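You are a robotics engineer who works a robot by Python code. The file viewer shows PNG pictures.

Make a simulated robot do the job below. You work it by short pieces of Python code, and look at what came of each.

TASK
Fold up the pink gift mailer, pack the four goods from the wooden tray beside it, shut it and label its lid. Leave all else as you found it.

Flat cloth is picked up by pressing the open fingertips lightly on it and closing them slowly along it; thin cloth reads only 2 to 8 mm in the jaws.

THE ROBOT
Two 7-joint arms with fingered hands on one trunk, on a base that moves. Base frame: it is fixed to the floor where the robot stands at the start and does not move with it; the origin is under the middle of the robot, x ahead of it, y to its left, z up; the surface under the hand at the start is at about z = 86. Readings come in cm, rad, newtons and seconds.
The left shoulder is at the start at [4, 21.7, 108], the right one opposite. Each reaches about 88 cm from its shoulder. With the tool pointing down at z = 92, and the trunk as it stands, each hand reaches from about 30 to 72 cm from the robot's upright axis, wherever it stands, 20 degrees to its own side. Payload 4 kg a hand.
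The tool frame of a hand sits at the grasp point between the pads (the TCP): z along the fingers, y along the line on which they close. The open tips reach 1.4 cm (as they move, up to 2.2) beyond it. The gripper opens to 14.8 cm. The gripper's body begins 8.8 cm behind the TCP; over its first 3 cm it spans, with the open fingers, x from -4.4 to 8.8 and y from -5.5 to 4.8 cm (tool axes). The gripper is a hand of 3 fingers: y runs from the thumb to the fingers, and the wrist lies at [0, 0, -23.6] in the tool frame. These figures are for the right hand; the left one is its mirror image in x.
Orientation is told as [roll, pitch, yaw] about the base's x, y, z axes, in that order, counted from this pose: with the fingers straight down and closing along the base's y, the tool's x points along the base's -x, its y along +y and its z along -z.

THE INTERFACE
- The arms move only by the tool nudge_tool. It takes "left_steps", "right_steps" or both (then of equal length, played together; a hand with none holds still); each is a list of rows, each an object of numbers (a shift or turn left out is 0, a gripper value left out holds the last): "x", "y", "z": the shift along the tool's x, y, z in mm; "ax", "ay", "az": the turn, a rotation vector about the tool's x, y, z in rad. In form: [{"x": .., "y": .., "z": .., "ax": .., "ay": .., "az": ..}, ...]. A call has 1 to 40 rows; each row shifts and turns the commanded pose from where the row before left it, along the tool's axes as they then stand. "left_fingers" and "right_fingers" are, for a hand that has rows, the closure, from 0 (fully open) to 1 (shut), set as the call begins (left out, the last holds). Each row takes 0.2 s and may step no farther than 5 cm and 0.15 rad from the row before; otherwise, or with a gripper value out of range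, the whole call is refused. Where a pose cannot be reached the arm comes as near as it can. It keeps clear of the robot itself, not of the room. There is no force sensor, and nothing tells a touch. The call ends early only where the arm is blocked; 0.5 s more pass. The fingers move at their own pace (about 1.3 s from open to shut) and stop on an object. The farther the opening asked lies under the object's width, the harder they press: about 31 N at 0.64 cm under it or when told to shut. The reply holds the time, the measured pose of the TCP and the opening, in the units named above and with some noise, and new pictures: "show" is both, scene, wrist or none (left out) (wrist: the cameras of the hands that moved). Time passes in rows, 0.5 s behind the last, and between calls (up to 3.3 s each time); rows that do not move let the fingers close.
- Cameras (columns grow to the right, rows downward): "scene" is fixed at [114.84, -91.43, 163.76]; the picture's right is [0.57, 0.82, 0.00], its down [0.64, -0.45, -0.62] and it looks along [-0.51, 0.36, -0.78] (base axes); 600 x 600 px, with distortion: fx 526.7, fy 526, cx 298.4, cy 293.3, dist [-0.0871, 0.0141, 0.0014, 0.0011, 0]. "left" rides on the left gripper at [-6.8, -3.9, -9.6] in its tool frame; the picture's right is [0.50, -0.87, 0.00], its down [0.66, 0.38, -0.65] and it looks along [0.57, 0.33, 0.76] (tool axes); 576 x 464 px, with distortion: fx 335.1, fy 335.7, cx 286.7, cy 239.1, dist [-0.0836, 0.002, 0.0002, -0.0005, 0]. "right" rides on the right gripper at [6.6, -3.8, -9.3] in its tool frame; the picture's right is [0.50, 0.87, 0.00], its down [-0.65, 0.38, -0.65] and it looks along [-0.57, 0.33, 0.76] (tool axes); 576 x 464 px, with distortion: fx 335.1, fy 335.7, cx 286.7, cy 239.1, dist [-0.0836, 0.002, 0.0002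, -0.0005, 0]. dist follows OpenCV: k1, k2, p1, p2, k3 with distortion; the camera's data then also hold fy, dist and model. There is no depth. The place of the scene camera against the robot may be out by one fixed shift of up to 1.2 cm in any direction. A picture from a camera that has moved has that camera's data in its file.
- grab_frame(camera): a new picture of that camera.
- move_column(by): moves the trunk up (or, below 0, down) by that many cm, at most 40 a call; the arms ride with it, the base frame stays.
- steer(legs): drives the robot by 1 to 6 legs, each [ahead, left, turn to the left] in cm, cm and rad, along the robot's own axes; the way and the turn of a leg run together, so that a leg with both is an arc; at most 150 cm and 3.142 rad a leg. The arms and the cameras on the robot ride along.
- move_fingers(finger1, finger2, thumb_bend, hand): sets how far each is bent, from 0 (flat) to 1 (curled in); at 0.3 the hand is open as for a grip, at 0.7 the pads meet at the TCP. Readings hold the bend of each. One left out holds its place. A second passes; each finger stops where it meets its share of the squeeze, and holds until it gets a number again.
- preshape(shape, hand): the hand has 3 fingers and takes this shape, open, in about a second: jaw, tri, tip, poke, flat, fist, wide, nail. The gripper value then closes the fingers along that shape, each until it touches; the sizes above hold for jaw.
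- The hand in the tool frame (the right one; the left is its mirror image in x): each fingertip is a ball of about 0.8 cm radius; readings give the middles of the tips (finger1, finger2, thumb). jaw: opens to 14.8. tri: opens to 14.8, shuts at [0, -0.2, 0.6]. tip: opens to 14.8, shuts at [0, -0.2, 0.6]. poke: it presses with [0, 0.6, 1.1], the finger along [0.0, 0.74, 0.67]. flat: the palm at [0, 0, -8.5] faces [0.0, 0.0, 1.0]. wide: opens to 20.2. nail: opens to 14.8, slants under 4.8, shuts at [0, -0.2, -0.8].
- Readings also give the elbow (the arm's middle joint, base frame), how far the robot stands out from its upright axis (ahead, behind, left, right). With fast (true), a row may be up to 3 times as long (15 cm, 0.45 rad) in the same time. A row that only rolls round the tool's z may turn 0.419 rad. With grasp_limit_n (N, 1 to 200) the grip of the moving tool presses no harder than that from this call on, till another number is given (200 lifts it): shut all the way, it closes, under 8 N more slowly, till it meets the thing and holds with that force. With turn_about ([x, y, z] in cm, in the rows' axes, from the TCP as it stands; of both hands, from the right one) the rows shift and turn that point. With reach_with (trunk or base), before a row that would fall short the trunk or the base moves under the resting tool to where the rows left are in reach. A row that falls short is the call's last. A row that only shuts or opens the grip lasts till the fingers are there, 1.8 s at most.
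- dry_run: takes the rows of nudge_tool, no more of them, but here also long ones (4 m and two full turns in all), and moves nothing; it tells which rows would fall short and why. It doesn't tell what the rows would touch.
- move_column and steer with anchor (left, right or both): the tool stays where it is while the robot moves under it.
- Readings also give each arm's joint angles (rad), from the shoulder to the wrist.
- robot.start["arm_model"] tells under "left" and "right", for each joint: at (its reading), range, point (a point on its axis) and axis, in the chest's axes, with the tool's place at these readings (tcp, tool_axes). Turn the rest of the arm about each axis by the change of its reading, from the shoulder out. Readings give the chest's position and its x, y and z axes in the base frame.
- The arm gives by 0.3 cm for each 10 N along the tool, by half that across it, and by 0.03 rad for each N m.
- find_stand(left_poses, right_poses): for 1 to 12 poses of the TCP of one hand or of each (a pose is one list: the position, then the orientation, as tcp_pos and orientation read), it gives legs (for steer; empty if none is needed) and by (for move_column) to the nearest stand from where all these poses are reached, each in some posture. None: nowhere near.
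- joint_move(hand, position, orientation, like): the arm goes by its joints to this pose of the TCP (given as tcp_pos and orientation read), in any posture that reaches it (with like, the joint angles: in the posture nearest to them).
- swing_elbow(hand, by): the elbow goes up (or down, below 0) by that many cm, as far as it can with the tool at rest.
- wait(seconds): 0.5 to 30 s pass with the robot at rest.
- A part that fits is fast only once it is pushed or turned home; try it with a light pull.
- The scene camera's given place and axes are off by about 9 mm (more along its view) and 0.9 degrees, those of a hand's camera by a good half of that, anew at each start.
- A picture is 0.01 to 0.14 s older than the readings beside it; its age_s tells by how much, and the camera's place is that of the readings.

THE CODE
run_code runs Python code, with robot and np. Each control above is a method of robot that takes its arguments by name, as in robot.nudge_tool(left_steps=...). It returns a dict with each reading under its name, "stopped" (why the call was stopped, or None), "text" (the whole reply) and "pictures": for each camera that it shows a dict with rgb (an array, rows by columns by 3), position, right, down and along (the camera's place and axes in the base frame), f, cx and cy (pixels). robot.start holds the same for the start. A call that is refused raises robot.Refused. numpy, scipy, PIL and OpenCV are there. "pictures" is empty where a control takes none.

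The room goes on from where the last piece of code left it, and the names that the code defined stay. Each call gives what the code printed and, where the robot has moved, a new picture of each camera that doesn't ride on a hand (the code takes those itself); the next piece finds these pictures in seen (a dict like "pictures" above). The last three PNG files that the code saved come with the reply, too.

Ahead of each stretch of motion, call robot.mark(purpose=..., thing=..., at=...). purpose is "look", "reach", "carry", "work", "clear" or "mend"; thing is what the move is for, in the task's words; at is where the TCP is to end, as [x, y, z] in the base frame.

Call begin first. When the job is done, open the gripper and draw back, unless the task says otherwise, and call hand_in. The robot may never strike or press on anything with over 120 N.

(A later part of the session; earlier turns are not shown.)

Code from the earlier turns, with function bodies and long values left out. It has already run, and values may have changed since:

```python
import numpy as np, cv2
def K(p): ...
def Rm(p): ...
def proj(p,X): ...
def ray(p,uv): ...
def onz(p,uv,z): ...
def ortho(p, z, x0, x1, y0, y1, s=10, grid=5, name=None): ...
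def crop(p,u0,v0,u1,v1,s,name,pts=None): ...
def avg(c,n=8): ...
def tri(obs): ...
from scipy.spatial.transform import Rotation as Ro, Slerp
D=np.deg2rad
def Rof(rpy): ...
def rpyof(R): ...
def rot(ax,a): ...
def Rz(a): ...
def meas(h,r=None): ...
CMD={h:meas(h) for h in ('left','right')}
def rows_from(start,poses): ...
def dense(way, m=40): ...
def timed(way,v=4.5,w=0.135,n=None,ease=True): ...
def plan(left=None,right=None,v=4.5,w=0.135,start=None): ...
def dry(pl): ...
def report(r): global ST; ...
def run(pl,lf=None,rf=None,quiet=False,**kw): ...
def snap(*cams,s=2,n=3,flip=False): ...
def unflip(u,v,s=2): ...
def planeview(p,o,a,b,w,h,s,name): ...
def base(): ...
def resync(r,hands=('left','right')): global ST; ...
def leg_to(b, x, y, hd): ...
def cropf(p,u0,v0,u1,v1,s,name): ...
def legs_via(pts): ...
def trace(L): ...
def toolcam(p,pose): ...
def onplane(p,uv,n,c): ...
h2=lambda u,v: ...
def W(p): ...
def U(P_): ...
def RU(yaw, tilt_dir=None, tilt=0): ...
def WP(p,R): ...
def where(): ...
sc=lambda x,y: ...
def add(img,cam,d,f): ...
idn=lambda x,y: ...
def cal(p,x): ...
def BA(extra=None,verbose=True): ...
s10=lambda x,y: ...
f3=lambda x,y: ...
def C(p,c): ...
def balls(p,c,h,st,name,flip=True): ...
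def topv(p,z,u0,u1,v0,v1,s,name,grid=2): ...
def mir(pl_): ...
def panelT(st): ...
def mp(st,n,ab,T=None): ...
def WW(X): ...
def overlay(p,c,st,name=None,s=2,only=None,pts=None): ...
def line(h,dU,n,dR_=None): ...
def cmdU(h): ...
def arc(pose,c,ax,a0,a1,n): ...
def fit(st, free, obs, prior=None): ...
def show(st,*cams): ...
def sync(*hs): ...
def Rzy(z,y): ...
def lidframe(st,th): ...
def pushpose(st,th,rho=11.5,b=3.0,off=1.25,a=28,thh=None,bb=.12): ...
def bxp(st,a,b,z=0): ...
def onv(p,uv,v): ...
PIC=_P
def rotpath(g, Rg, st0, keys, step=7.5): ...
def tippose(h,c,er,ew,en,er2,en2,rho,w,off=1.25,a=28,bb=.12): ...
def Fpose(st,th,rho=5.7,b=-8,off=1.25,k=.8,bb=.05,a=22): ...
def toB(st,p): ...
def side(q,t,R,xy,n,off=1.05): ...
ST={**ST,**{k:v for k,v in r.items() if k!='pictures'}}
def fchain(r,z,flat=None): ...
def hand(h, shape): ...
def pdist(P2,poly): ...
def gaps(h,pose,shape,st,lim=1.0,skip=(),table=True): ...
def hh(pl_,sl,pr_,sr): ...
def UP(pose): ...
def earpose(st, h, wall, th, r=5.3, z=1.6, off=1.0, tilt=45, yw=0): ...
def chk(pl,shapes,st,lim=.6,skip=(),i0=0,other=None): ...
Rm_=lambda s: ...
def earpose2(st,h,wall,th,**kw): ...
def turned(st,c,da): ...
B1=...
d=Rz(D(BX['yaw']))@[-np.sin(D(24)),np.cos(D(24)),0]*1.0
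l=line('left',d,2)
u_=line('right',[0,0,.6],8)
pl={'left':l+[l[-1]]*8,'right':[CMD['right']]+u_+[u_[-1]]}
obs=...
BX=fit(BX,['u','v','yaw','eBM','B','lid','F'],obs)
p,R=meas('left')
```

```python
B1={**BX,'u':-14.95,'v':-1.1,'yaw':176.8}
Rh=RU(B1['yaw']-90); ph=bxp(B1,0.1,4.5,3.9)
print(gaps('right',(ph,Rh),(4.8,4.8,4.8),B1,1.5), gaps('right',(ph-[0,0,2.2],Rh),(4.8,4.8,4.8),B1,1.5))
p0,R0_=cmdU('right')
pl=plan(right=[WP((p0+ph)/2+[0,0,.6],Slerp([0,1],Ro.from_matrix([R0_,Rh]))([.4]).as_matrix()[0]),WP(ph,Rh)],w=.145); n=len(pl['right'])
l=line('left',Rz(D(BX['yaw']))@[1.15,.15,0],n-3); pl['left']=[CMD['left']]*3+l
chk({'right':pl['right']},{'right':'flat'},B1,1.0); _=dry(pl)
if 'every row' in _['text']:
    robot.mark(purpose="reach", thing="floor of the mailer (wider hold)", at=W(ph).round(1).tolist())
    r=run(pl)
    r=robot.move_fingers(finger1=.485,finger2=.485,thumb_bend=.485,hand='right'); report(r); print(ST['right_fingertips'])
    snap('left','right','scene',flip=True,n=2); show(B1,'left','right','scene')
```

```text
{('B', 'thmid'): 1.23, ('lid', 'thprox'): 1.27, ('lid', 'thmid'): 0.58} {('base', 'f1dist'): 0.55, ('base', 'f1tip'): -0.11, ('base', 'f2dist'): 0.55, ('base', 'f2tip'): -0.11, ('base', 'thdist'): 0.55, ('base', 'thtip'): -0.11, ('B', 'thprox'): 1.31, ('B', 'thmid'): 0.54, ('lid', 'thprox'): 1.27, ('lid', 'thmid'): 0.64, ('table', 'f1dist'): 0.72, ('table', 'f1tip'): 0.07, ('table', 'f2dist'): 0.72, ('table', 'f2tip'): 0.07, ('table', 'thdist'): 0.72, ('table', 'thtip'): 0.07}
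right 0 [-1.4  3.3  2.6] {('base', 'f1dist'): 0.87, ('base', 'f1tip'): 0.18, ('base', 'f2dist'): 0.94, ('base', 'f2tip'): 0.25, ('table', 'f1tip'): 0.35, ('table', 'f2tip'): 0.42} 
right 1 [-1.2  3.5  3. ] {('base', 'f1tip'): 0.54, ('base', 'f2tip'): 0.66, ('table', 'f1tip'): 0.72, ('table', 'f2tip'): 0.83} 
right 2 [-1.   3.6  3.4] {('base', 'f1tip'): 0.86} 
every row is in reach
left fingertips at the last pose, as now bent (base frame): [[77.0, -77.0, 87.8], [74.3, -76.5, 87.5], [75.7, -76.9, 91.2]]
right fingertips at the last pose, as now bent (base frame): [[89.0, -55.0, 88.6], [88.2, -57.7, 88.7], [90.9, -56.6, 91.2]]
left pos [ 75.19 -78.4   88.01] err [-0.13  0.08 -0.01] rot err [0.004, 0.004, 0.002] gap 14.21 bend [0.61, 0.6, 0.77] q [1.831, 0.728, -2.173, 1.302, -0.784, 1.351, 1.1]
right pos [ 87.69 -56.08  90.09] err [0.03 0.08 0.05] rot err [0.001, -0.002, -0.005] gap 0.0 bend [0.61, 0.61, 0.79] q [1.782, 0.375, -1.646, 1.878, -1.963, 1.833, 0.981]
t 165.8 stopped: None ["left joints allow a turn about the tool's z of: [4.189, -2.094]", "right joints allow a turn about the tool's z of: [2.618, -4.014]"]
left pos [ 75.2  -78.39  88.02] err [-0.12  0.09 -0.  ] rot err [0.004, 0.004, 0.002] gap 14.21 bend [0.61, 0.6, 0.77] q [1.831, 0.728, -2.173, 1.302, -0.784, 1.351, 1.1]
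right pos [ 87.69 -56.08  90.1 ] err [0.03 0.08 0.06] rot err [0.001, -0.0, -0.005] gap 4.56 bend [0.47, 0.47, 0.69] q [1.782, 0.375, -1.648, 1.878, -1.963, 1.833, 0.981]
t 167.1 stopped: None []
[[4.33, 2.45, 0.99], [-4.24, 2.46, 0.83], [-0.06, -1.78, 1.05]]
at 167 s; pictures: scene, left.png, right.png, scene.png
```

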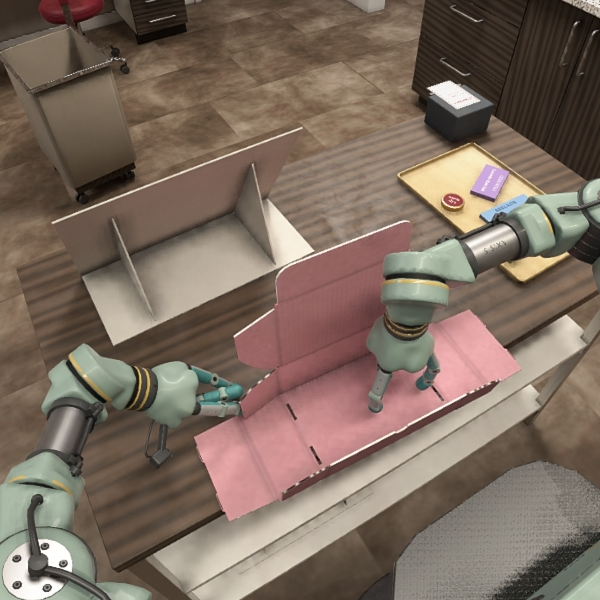

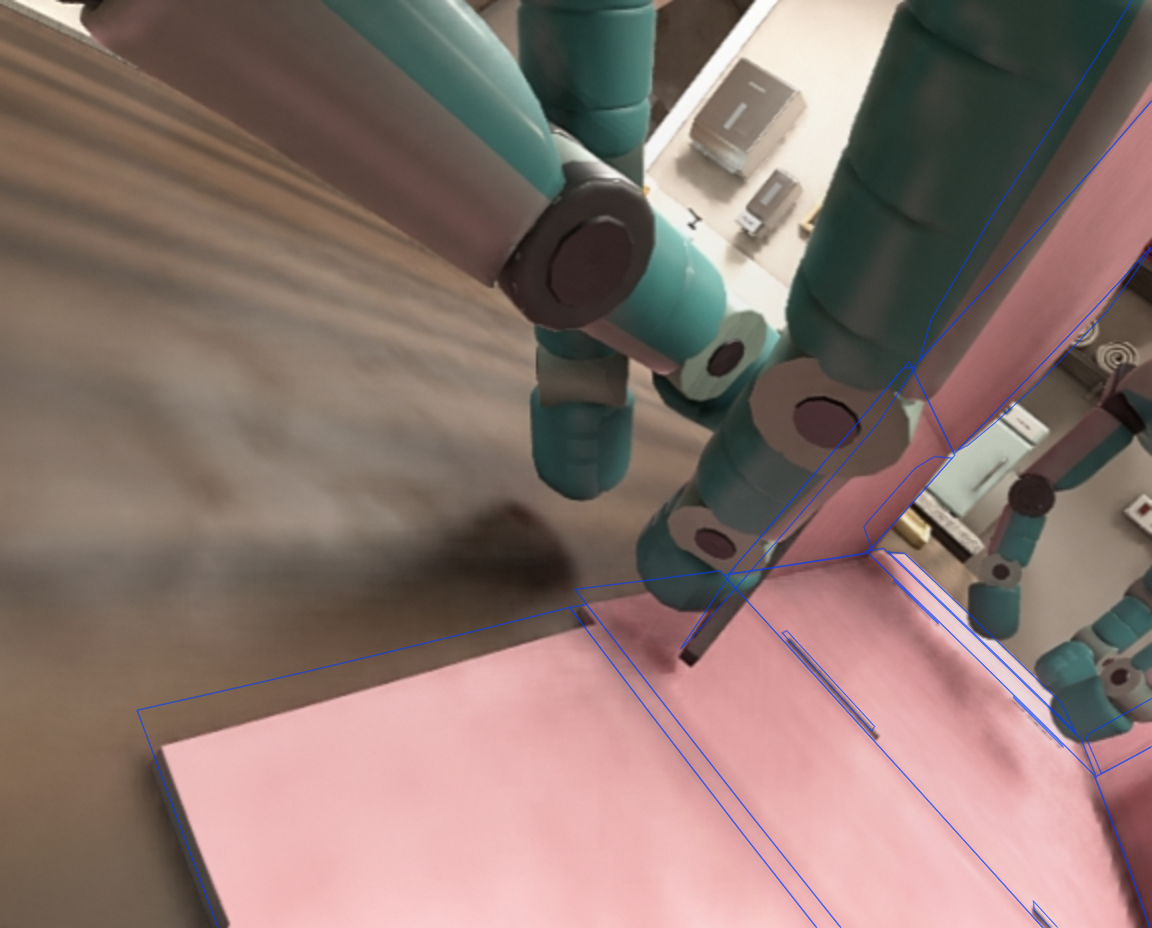

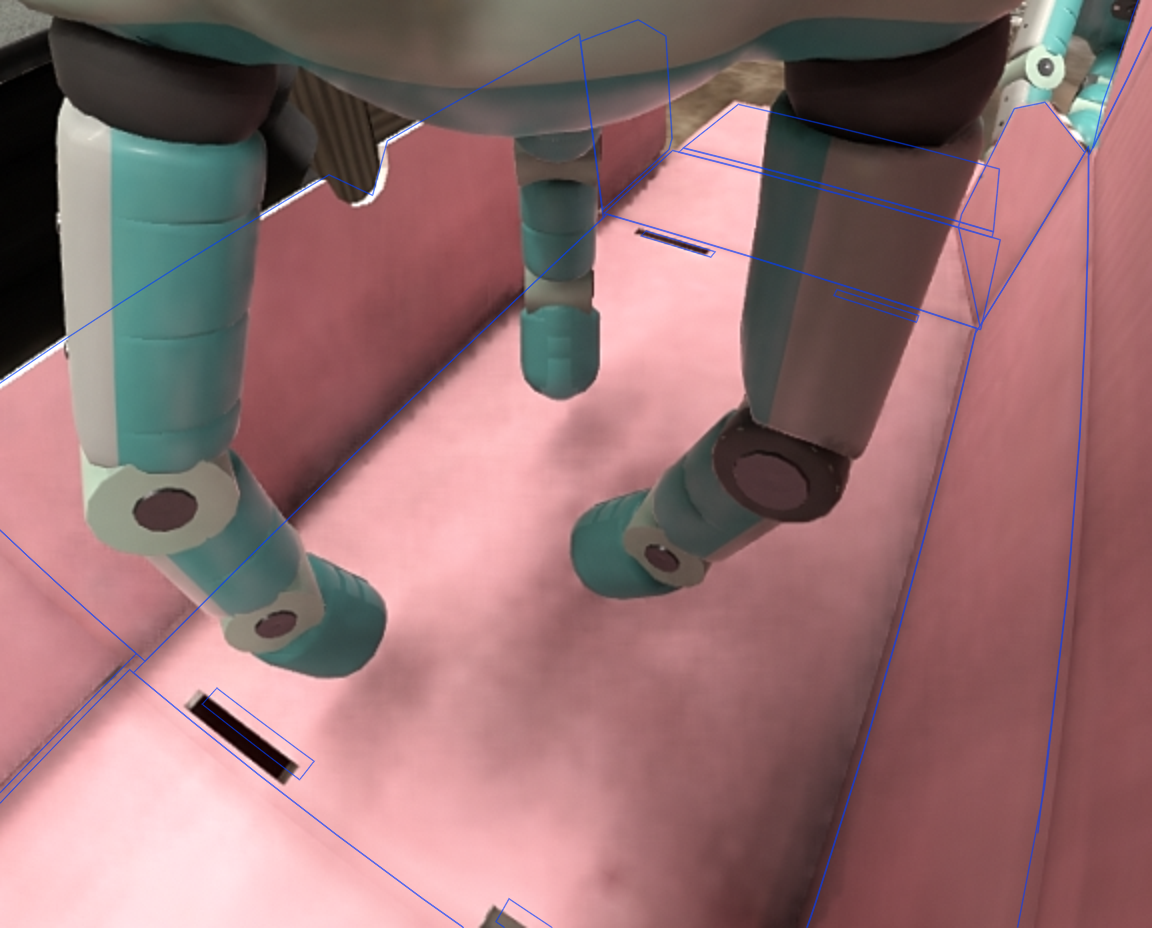

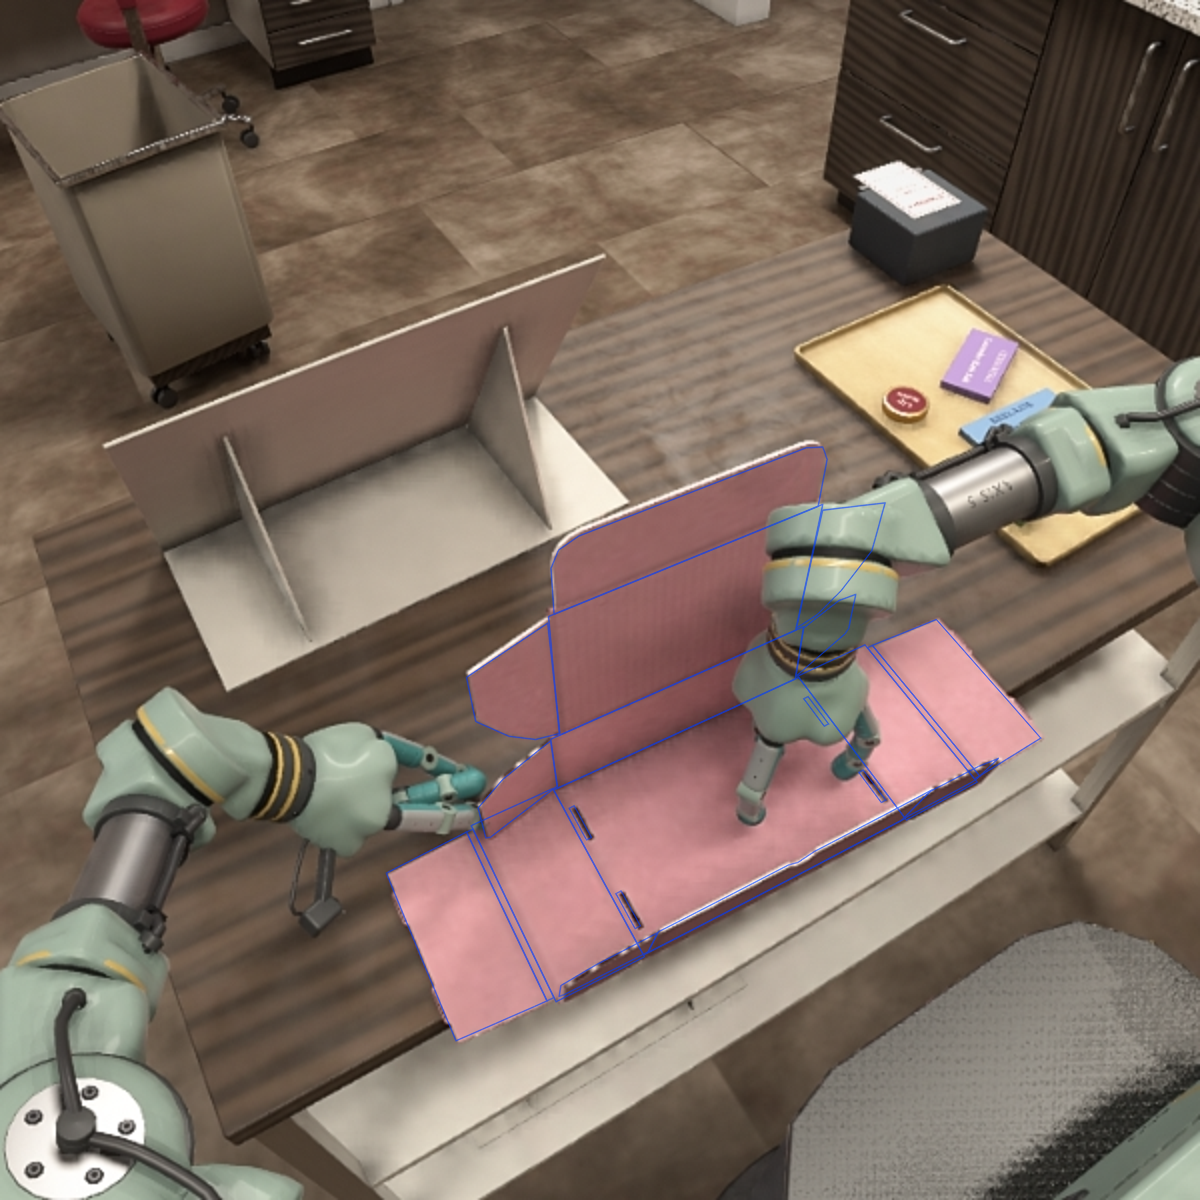

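```python
obs=[('scene','iM',(-7.08,-26.53),(388,873)),('scene','iM',(7.08,-26.53),(457,1041)),('scene','iP',(-7.08,26.53),(938,619)),('scene','iP',(7.08,26.53),(1042,738)),
('right','base',(5.6,11.2),(194,699)),('right','base',(2.5,11.2),(291,774)),('right','base',(2.5,-11.2),(708,250)),('right','base',(5.6,-11.2),(637,231)),('right','F',(13.8,0),(360,205)),
('left','base',(-5.6,-11.2),(787,637)),('left','base',(-2.5,-11.2),(878,738)),('left','oM',(-7.8,-19.05),(574,610)),('left','iM',(-7.08,-26.53),(163,746)),('left','eBM',(-8.4,-18.75),(690,657)),
('scene','lid',(-29.75,-10.75),(551,619)),('scene','B',(-14.8,-11.5),(551,740)),('scene','F',(13.8,0),(797,863))]
BX=fit(B1,['u','v','yaw','eBM','B','lid','F'],obs)
snap('right',flip=True,n=1); show(BX,'right')
g=robot.dry_run(right_steps=[{'z':1.0}]); print(g['text'])
```

```text
{'u': (-15.13, 0.05), 'v': (-1.22, 0.05), 'yaw': (176.99, 0.16), 'eBM': (13.93, 1.93), 'B': (86.58, 1.76), 'lid': (3.61, 2.64), 'F': (80.36, 1.41)}
res [0.9 1.2 0.4 0.2 1.6 1.5 1.4 0.8 2.2 0.9 1.  2.3 1.  1.9 0.2 0.7 1.6]
every row is in reach
right fingertips at the last pose, as now bent (base frame): [[90.8, -52.2, 89.0], [89.5, -60.6, 89.2], [85.9, -55.8, 89.0]]
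at 167 s; pictures: scene, right.png
```

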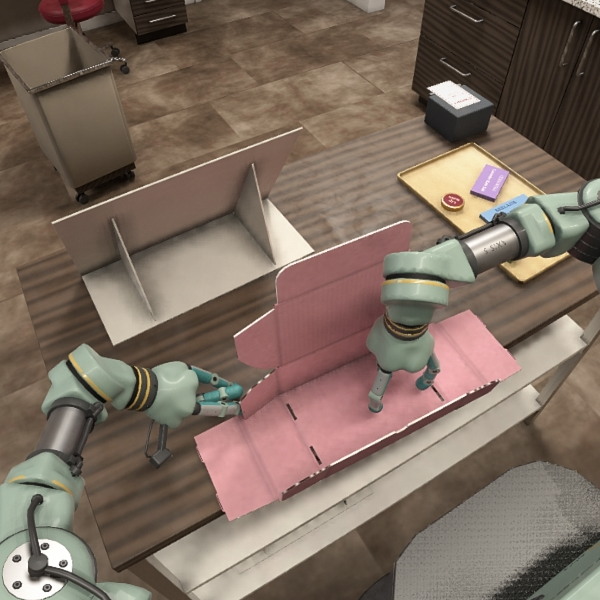

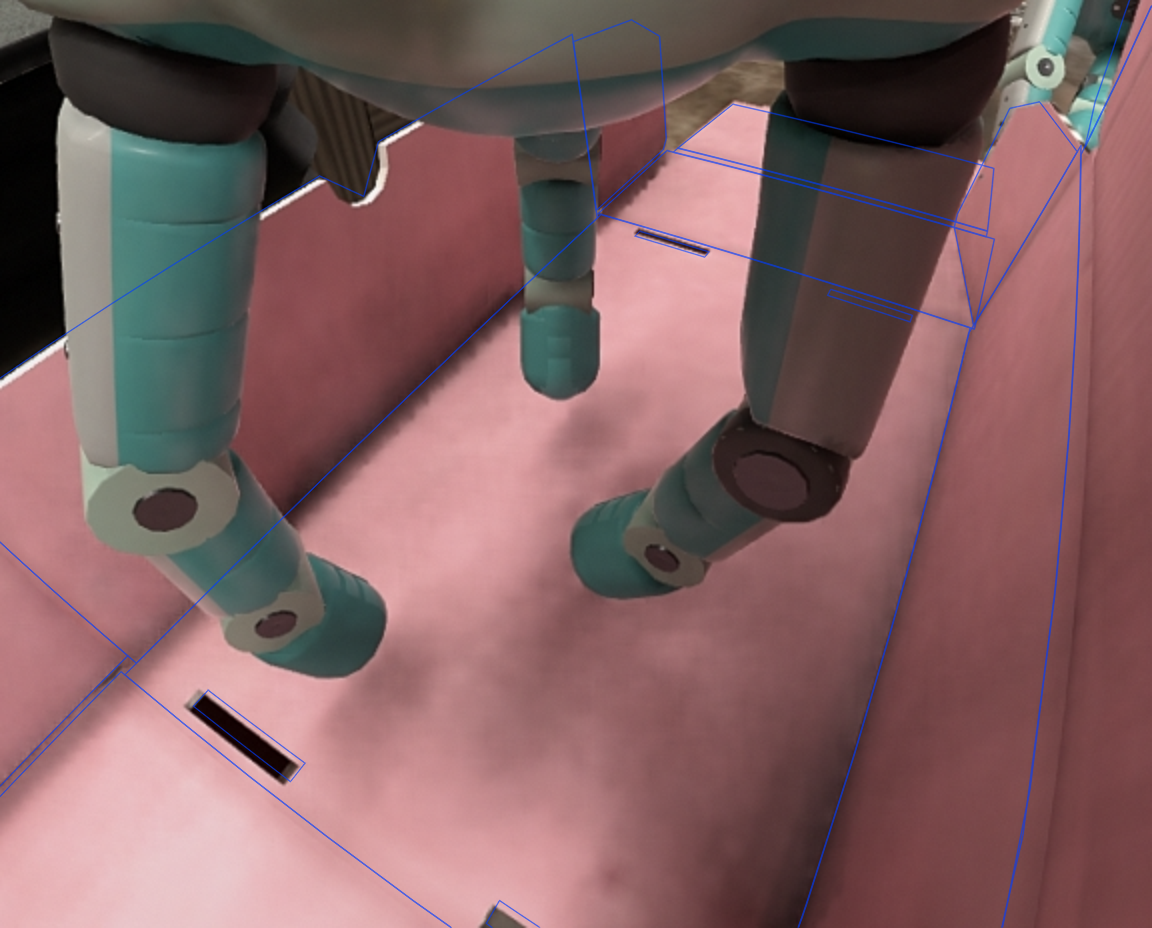

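```python
SR=(4.97,4.9,1.8)
Rh=cmdU('right')[1]; ph=bxp(BX,-.7,4.5,2.3)
print(gaps('right',(ph,Rh),SR,BX,1.5))
pl=plan(right=[WP(ph,Rh)],v=1.5); pl['right']+=[WP(ph-[0,0,d],Rh) for d in (.4,.8,1.2)]
robot.mark(purpose="work", thing="floor of the mailer (hold it down)", at=W(ph-[0,0,.3]).round(1).tolist())
r=run(pl); print(ST['right_fingertips'])
ths=[30,45,60,75,90,105,120,135,147,156]
ks=[earpose2(BX,'left',-1,th,r=5.5,yw=-8.5+13*(th-14)/142,z=1.55) for th in ths]
for th,k in zip(ths,ks): print(th,toB(BX,k[0])[0].round(1),gaps('left',k,'flat',{**BX,'eBM':th},.45),hh(k,'flat',UP(meas('right')),SR))
print(toB(BX,cmdU('left')[0]))
```

```text
{('base', 'f1dist'): 1.15, ('base', 'f1tip'): 0.5, ('base', 'f2dist'): 1.15, ('base', 'f2tip'): 0.5, ('base', 'thdist'): 1.15, ('base', 'thtip'): 0.5, ('lid', 'cam'): 1.05, ('fP', 'cam'): 0.9, ('table', 'f1dist'): 1.32, ('table', 'f1tip'): 0.67, ('table', 'f2dist'): 1.32, ('table', 'f2tip'): 0.67, ('table', 'thdist'): 1.32, ('table', 'thtip'): 0.67}
left pos [ 75.19 -78.45  88.1 ] err [-0.13  0.03  0.08] rot err [0.007, 0.007, 0.0] gap 14.21 bend [0.61, 0.6, 0.77] q [1.831, 0.728, -2.173, 1.3, -0.784, 1.351, 1.1]
right pos [ 87.02 -55.9   87.71] err [-0.02  0.04  0.47] rot err [-0.003, -0.003, -0.006] gap 6.95 bend [0.48, 0.48, 0.48] q [1.738, 0.375, -1.669, 1.862, -1.995, 1.796, 0.981]
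t 168.5 stopped: None ["right joints allow a turn about the tool's z of: [2.618, -4.014]"]
[[4.15, 2.47, 0.61], [-4.24, 2.37, 0.62], [-0.01, -4.91, 0.63]]
30 [ -7.6 -18.3   1.8] {('eBM', 'f1dist'): 0.09, ('eBM', 'f1tip'): -0.08, ('oM', 'f1tip'): 0.26, ('table', 'f1tip'): 0.43, ('table', 'f2tip'): 0.43} (16.38, 'f1tip', 'f2mid')
45 [ -6.2 -17.8   1.8] {('eBM', 'f1dist'): 0.19, ('eBM', 'f1tip'): -0.08, ('oM', 'f1tip'): 0.26, ('oM', 'f2tip'): 0.26, ('table', 'f1tip'): 0.43, ('table', 'f2tip'): 0.43} (15.19, 'thtip', 'f2mid')
60 [ -4.9 -16.9   1.8] {('eBM', 'f1dist'): 0.27, ('eBM', 'f1tip'): -0.08, ('oM', 'f1tip'): 0.26, ('oM', 'f2tip'): 0.26, ('table', 'f1tip'): 0.43, ('table', 'f2tip'): 0.43} (13.82, 'thtip', 'f2mid')
75 [ -3.6 -15.7   1.8] {('eBM', 'f1dist'): 0.34, ('eBM', 'f1tip'): -0.08, ('eBM', 'thtip'): 0.26, ('oM', 'f1tip'): 0.26, ('oM', 'f2tip'): 0.26, ('table', 'f1tip'): 0.43, ('table', 'f2tip'): 0.43} (12.25, 'thtip', 'f2mid')
90 [ -2.2 -14.2   1.8] {('base', 'f2tip'): 0.41, ('eBM', 'f1tip'): 0.01, ('eBM', 'f2dist'): 0.37, ('eBM', 'f2tip'): -0.08, ('eBM', 'thtip'): 0.02, ('oM', 'f1tip'): 0.26, ('oM', 'f2tip'): 0.26, ('table', 'f1tip'): 0.43, ('table', 'f2tip'): 0.43} (10.37, 'thtip', 'f2mid')
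105 [ -1.2 -12.9   1.8] {('base', 'f1tip'): 0.26, ('base', 'f2tip'): 0.26, ('eBM', 'f2dist'): 0.34, ('eBM', 'f2tip'): -0.08, ('eBM', 'thtip'): 0.44, ('oM', 'f1tip'): 0.38, ('oM', 'f2tip'): 0.39, ('table', 'f1tip'): 0.43, ('table', 'f2tip'): 0.43} (8.83, 'thtip', 'f2mid')
120 [ -1.1 -11.4   1.8] {('base', 'f1tip'): 0.26, ('base', 'f2tip'): 0.26, ('eBM', 'f2dist'): 0.28, ('eBM', 'f2tip'): -0.08, ('table', 'f1tip'): 0.43, ('table', 'f2tip'): 0.43} (7.42, 'thtip', 'f2mid')
135 [ -1.6 -10.1   1.8] {('base', 'f1tip'): 0.26, ('base', 'f2tip'): 0.26, ('eBM', 'f2dist'): 0.21, ('eBM', 'f2tip'): -0.08, ('table', 'f1tip'): 0.43, ('table', 'f2tip'): 0.43} (6.42, 'thtip', 'f2mid')
147 [-2.2 -9.1  1.8] {('base', 'f1tip'): 0.26, ('base', 'f2tip'): 0.26, ('eBM', 'f2dist'): 0.15, ('eBM', 'f2tip'): -0.08, ('table', 'f1tip'): 0.43, ('table', 'f2tip'): 0.43} (5.95, 'f1tip', 'f2tip')
156 [-2.9 -8.5  1.8] {('base', 'f1tip'): 0.26, ('base', 'f2tip'): 0.26, ('eBM', 'f2mid'): 0.27, ('eBM', 'f2dist'): 0.09, ('eBM', 'f2tip'): -0.08, ('table', 'f1tip'): 0.43, ('table', 'f2tip'): 0.43} (5.61, 'f1tip', 'f2tip')
[[ -9.05 -19.49   1.88]]
at 169 s; pictures: scene
```

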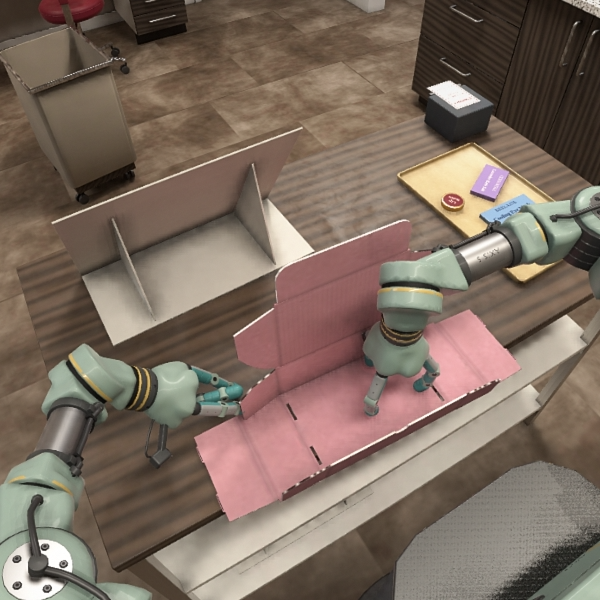

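```python
SR=(4.85,4.85,4.9)
pl=plan(left=[WP(*k) for k in ks],v=1.3); n=len(pl['left'])
d=line('right',[0,0,-.45],1); pl['right']=d*n
_=dry(pl)
if 'every row' in _['text']:
    robot.mark(purpose="work", thing="back-left ear of the mailer", at=pl['left'][-1][0].round(1).tolist())
    r=run(pl); BX['eBM']=156; print(ST['left_fingertips'],ST['right_fingertips'])
    snap('left','right','scene',flip=True,n=2); show(BX,'left','right','scene')
```

```text
every row is in reach
left fingertips at the last pose, as now bent (base frame): [[84.3, -66.7, 87.7], [81.6, -66.8, 87.5], [83.1, -66.9, 91.1]]
right fingertips at the last pose, as now bent (base frame): [[90.0, -52.1, 86.2], [88.8, -60.4, 86.2], [82.2, -55.2, 86.2]]
left pos [ 83.01 -68.58  87.97] err [-0.01 -0.05 -0.  ] rot err [0.005, -0.001, -0.005] gap 14.21 bend [0.61, 0.59, 0.77] q [1.957, 0.731, -2.25, 1.881, -0.757, 0.618, 1.85]
right pos [ 87.12 -55.98  87.87] err [ 0.08 -0.04  1.08] rot err [-0.012, -0.002, -0.006] gap 7.05 bend [0.47, 0.48, 0.47] q [1.735, 0.379, -1.665, 1.854, -1.988, 1.791, 0.972]
t 172.6 stopped: None ["left joints allow a turn about the tool's z of: [5.061, -1.571]", "right joints allow a turn about the tool's z of: [2.618, -4.014]"]
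[[-1.34, 1.26, 1.35], [1.62, 0.92, 1.52], [-0.06, 3.46, -1.13]] [[4.26, 2.48, 0.57], [-4.2, 2.46, 0.73], [0.04, -4.85, 0.52]]
at 173 s; pictures: scene, left.png, right.png, scene.png
```

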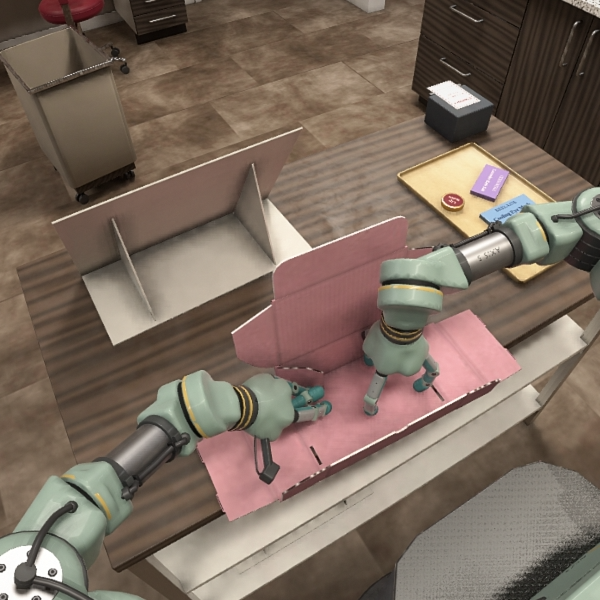

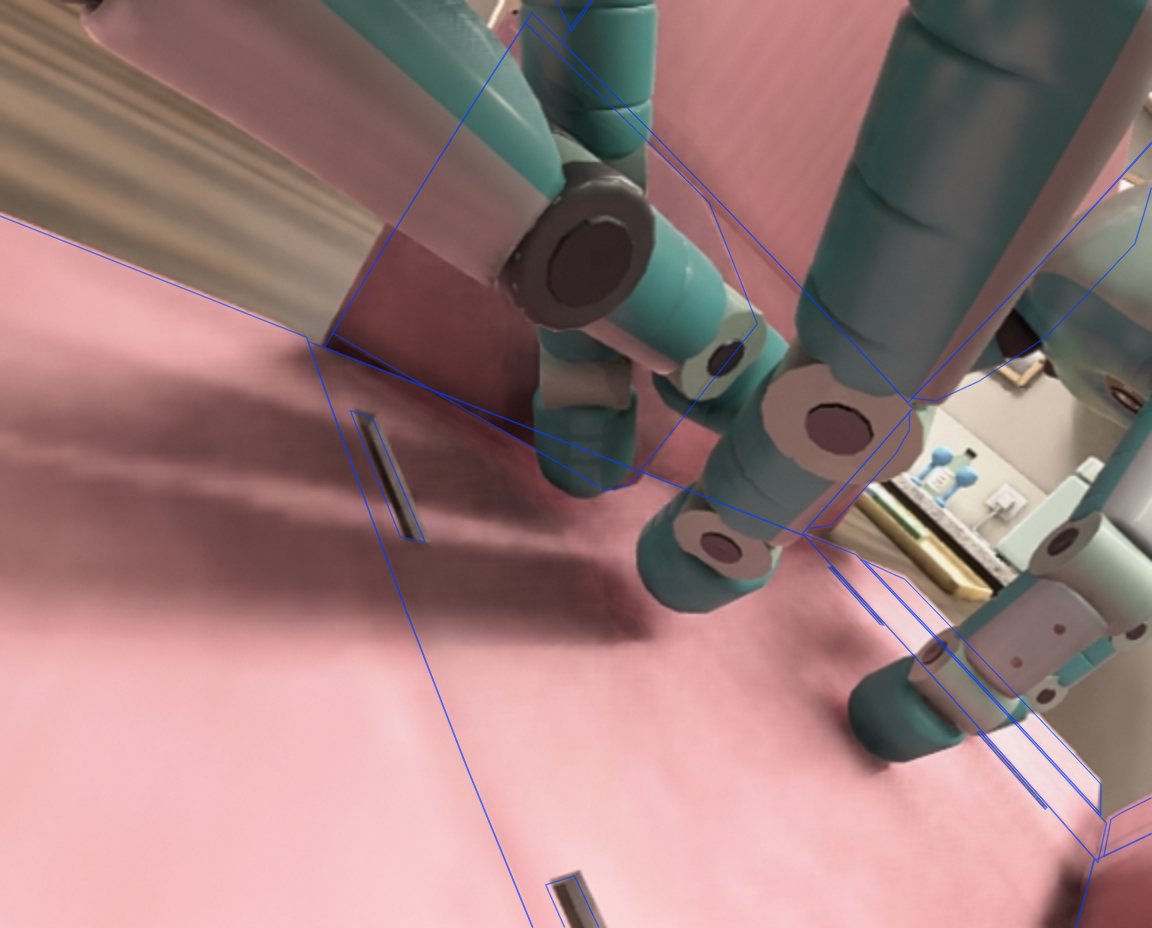

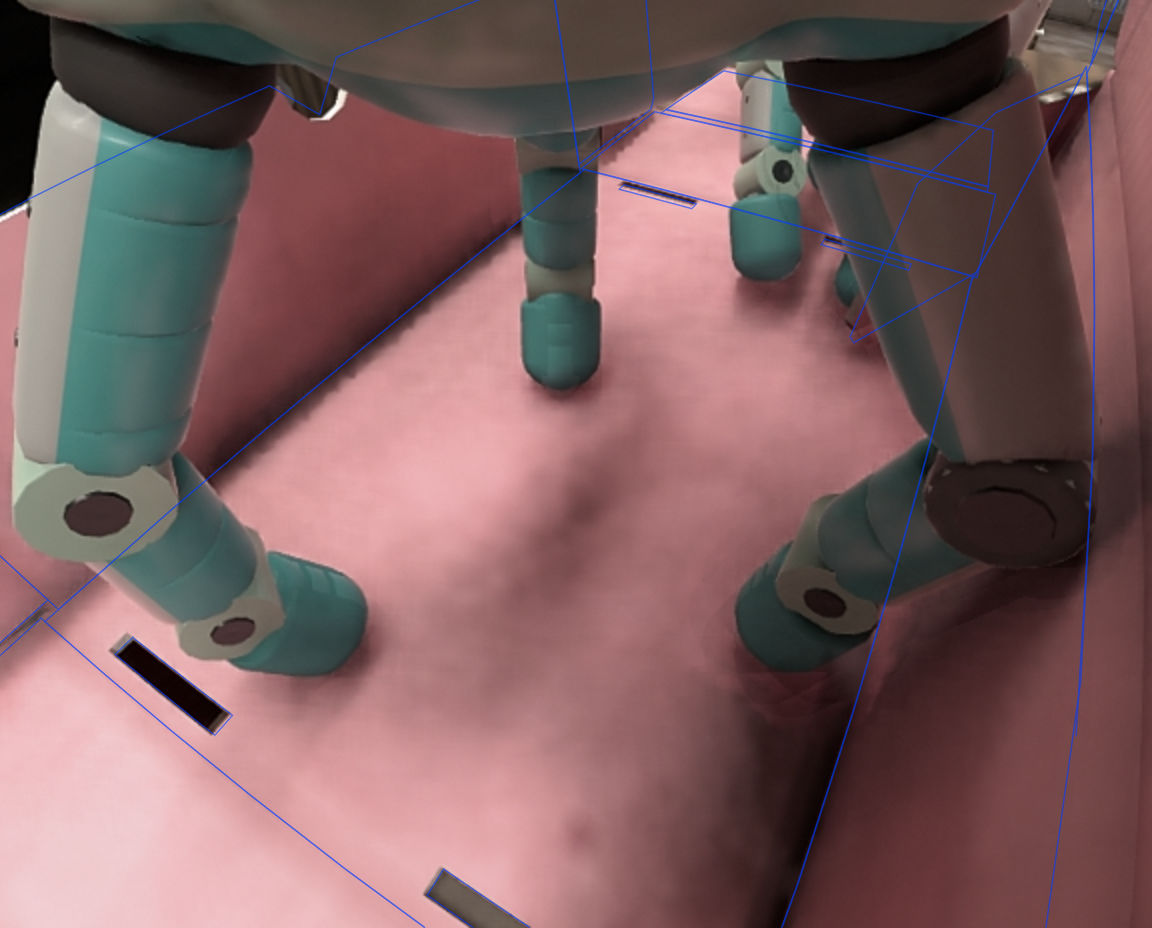

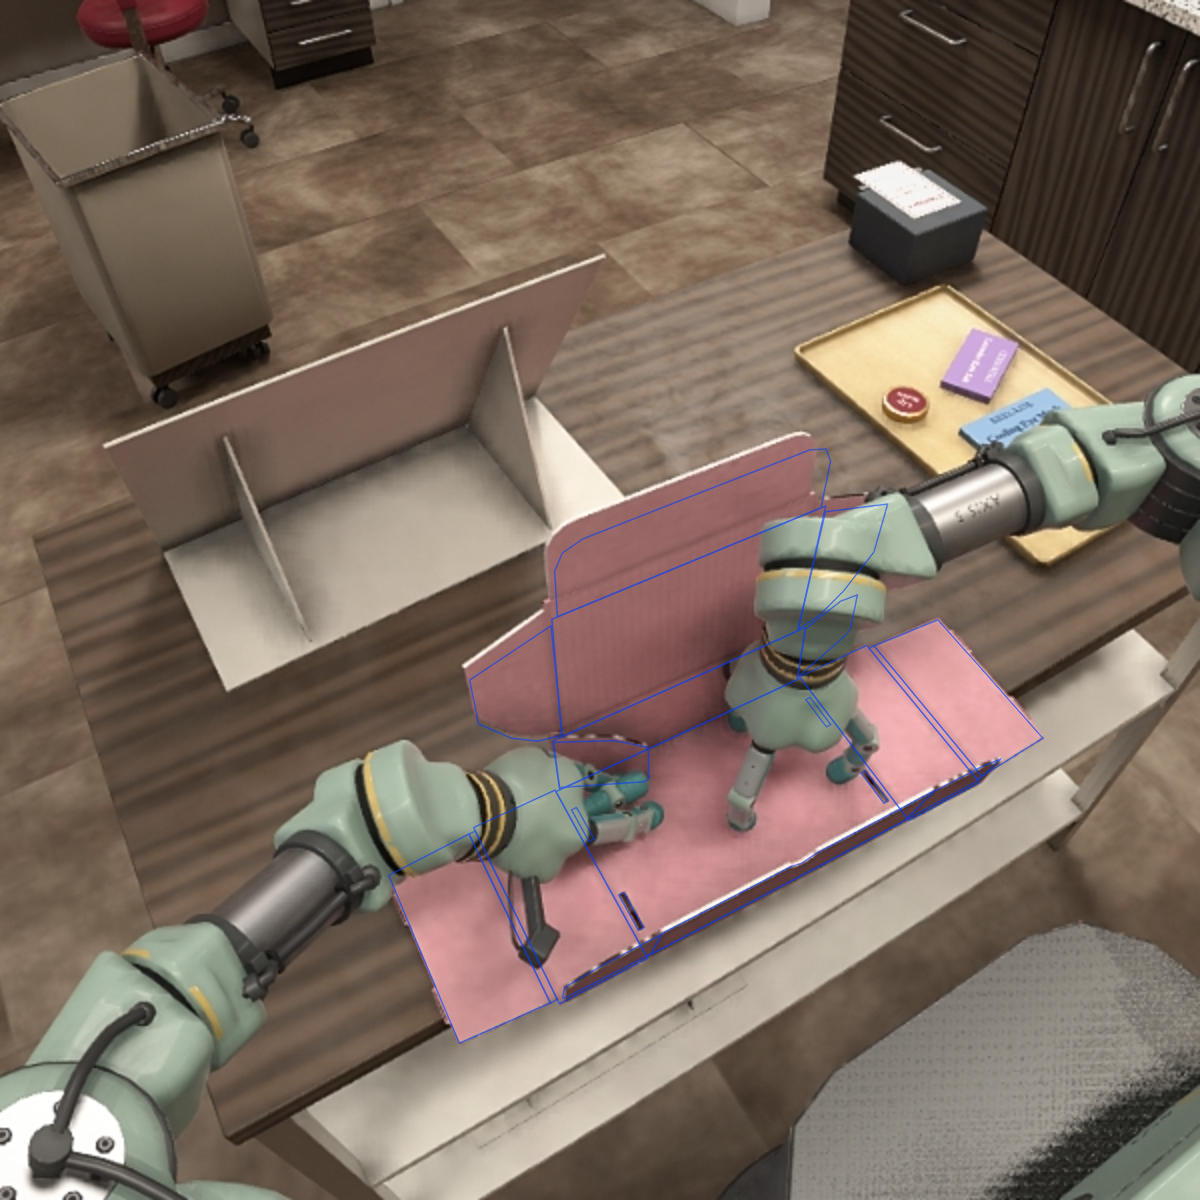

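```python
r=robot.wait(seconds=15); ST={**ST,**r}
S2={**BX,'eBM':93,'B':85,'F':82}
thF=[-22,0,20,40,60,75,90,105,120,135,147,156]
kf=[earpose2(S2,'left',1,th,r=float(np.interp(th,[0,60,100,156],[5.7,5.0,4.5,4.8])),yw=float(np.interp(th,[0,90,156],[14,8,4])),z=2.0) for th in thF]
for th,k in zip(thF,kf): print(th,toB(BX,k[0])[0].round(1),gaps('left',k,'flat',{**S2,'eFM':th},.45),hh(k,'flat',UP(meas('right')),SR))
Q=Rz(D(BX['yaw']))
wy=[WP(*k) for k in ks[-2:3:-1]]+[WP(bxp(BX,-1.5,-17.5,2.3),ks[4][1]),WP(bxp(BX,3.5,-22,2.6),Rz(D(4))@ks[4][1]),WP(bxp(BX,10.5,-22.3,2.5),kf[0][1]),WP(*kf[0])]
pl=plan(left=wy,v=2.6); chk(pl,{'left':'flat'},S2,.3,i0=3); _=dry(pl)
```

```text
-22 [ 14.4 -17.1   2.3] {('eFM', 'f2mid'): -0.08} (16.32, 'f2tip', 'f2mid')
0 [ 11.3 -18.5   2.3] {('eFM', 'f2mid'): -0.07, ('eFM', 'f2dist'): -0.08, ('eFM', 'f2tip'): 0.27} (15.87, 'thtip', 'f2mid')
20 [  8.9 -18.4   2.3] {('eFM', 'f2mid'): 0.18, ('eFM', 'f2dist'): 0.02, ('eFM', 'f2tip'): -0.08} (14.79, 'thtip', 'f2mid')
40 [  7.1 -17.6   2.3] {('eFM', 'f2dist'): 0.16, ('eFM', 'f2tip'): -0.08} (13.53, 'thtip', 'f2mid')
60 [  5.6 -16.5   2.3] {('eFM', 'f2dist'): 0.28, ('eFM', 'f2tip'): -0.08, ('eFM', 'thtip'): 0.27} (12.06, 'thtip', 'f2mid')
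75 [  4.3 -15.4   2.3] {('eFM', 'f1tip'): 0.25, ('eFM', 'f2dist'): 0.35, ('eFM', 'f2tip'): -0.08, ('eFM', 'thtip'): 0.01} (10.84, 'thtip', 'f2mid')
90 [  3.  -14.4   2.3] {('eFM', 'f1dist'): 0.35, ('eFM', 'f1tip'): -0.08, ('eFM', 'f2tip'): 0.37, ('eFM', 'thtip'): 0.19} (9.74, 'thtip', 'f2mid')
105 [  2.3 -13.3   2.3] {('eFM', 'f1dist'): 0.32, ('eFM', 'f1tip'): -0.08, ('eBM', 'f2tip'): 0.17} (8.65, 'thtip', 'f2mid')
120 [  2.2 -12.1   2.3] {('eFM', 'f1dist'): 0.26, ('eFM', 'f1tip'): -0.08, ('eBM', 'f2dist'): -0.16, ('eBM', 'f2tip'): -0.01} (7.42, 'thtip', 'f2mid')
135 [  2.5 -10.9   2.3] {('eFM', 'f1dist'): 0.19, ('eFM', 'f1tip'): -0.08, ('eBM', 'f2mid'): -0.07, ('eBM', 'f2dist'): 0.06} (6.22, 'thtip', 'f2mid')
147 [  3.  -10.    2.3] {('eFM', 'f1dist'): 0.12, ('eFM', 'f1tip'): -0.08, ('eBM', 'f2mid'): 0.07} (5.37, 'thtip', 'f2mid')
156 [ 3.5 -9.4  2.3] {('eFM', 'f1mid'): 0.07, ('eFM', 'f1dist'): 0.06, ('eFM', 'f1tip'): -0.08, ('eBM', 'f2mid'): 0.26} (4.85, 'thtip', 'f2mid')
every row is in reach
left fingertips at the last pose, as now bent (base frame): [[99.9, -77.5, 88.2], [97.1, -78.0, 87.9], [98.6, -77.9, 91.6]]
at 188 s; pictures: scene
```

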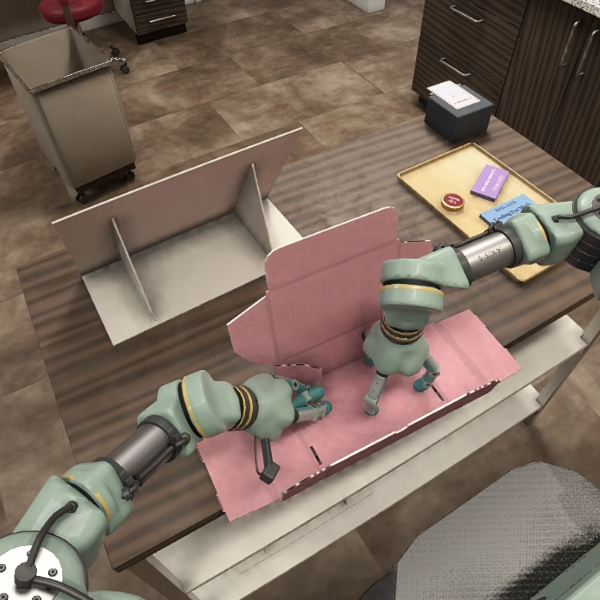

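```python
snap('left','right','scene',flip=True,n=2); show({**BX,'B':76,'lid':1},'left','scene')
```

```text
at 188 s; pictures: right.png, left.png, scene.png
```

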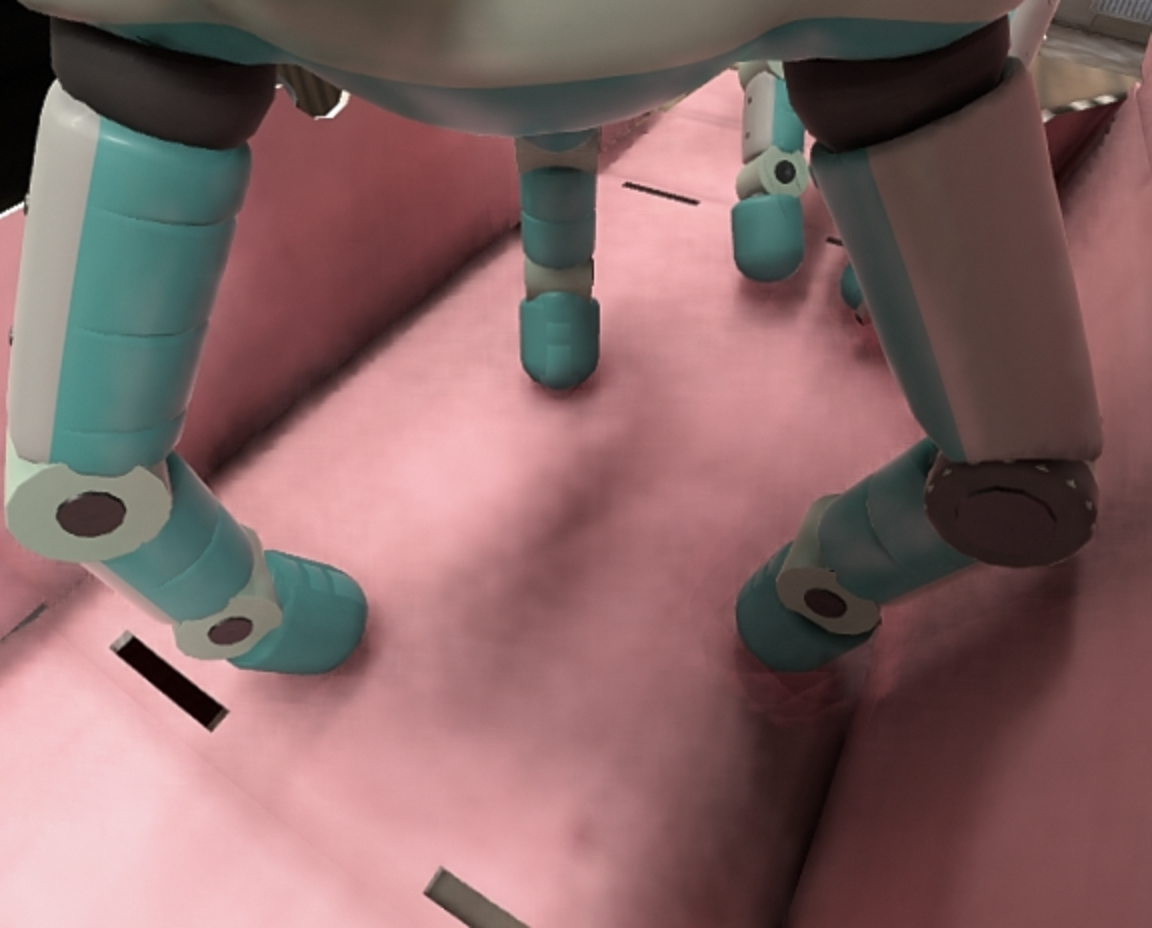

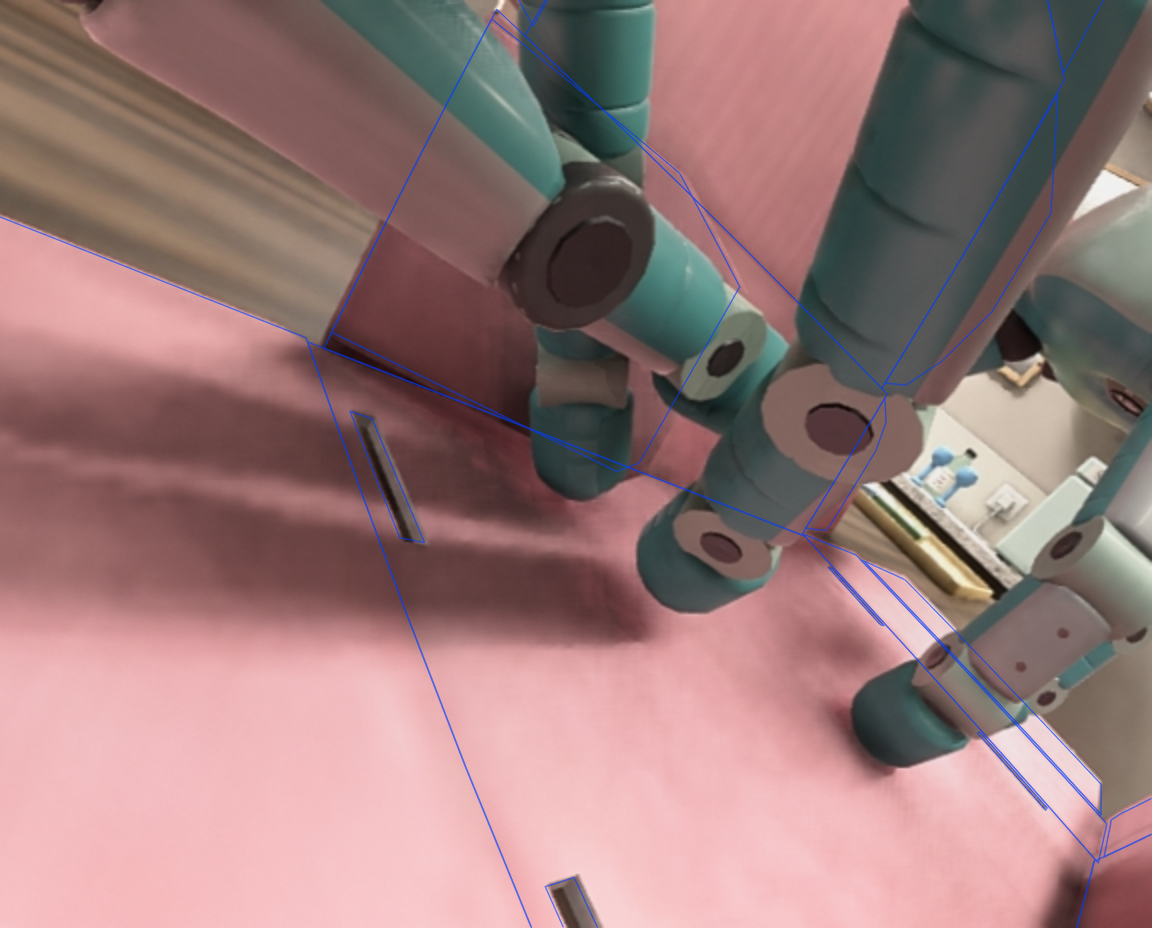

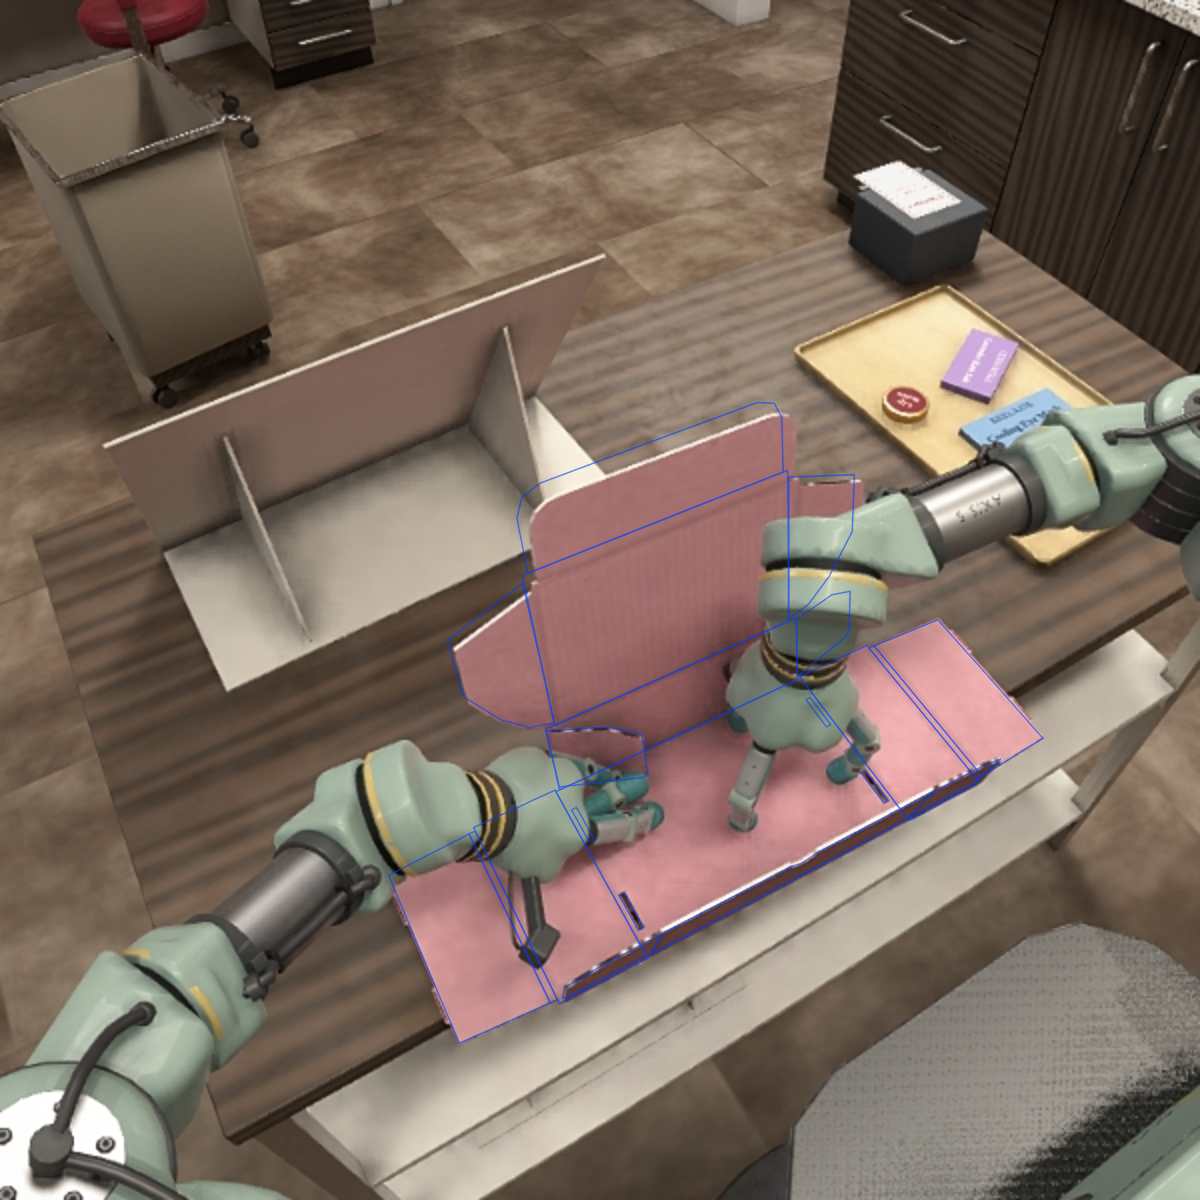

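```python
robot.mark(purpose="reach", thing="front-left ear of the mailer", at=wy[-1][0].round(1).tolist())
r=run(pl); snap('left','right','scene',flip=True,n=2); show(S2,'left','right','scene')
```

```text
left pos [ 98.8  -79.49  88.4 ] err [-0.03 -0.02 -0.02] rot err [0.003, 0.002, -0.001] gap 14.21 bend [0.61, 0.6, 0.77] q [1.916, 1.393, -2.112, 2.513, -1.587, 0.764, 2.499]
right pos [ 87.04 -56.01  87.72] err [-0.   -0.07  0.93] rot err [-0.008, 0.003, -0.005] gap 6.99 bend [0.47, 0.48, 0.48] q [1.719, 0.379, -1.674, 1.859, -2.007, 1.778, 0.984]
t 191.2 stopped: None ["left joints allow a turn about the tool's z of: [5.411, -0.349]"]
at 191 s; pictures: scene, left.png, right.png, scene.png
```

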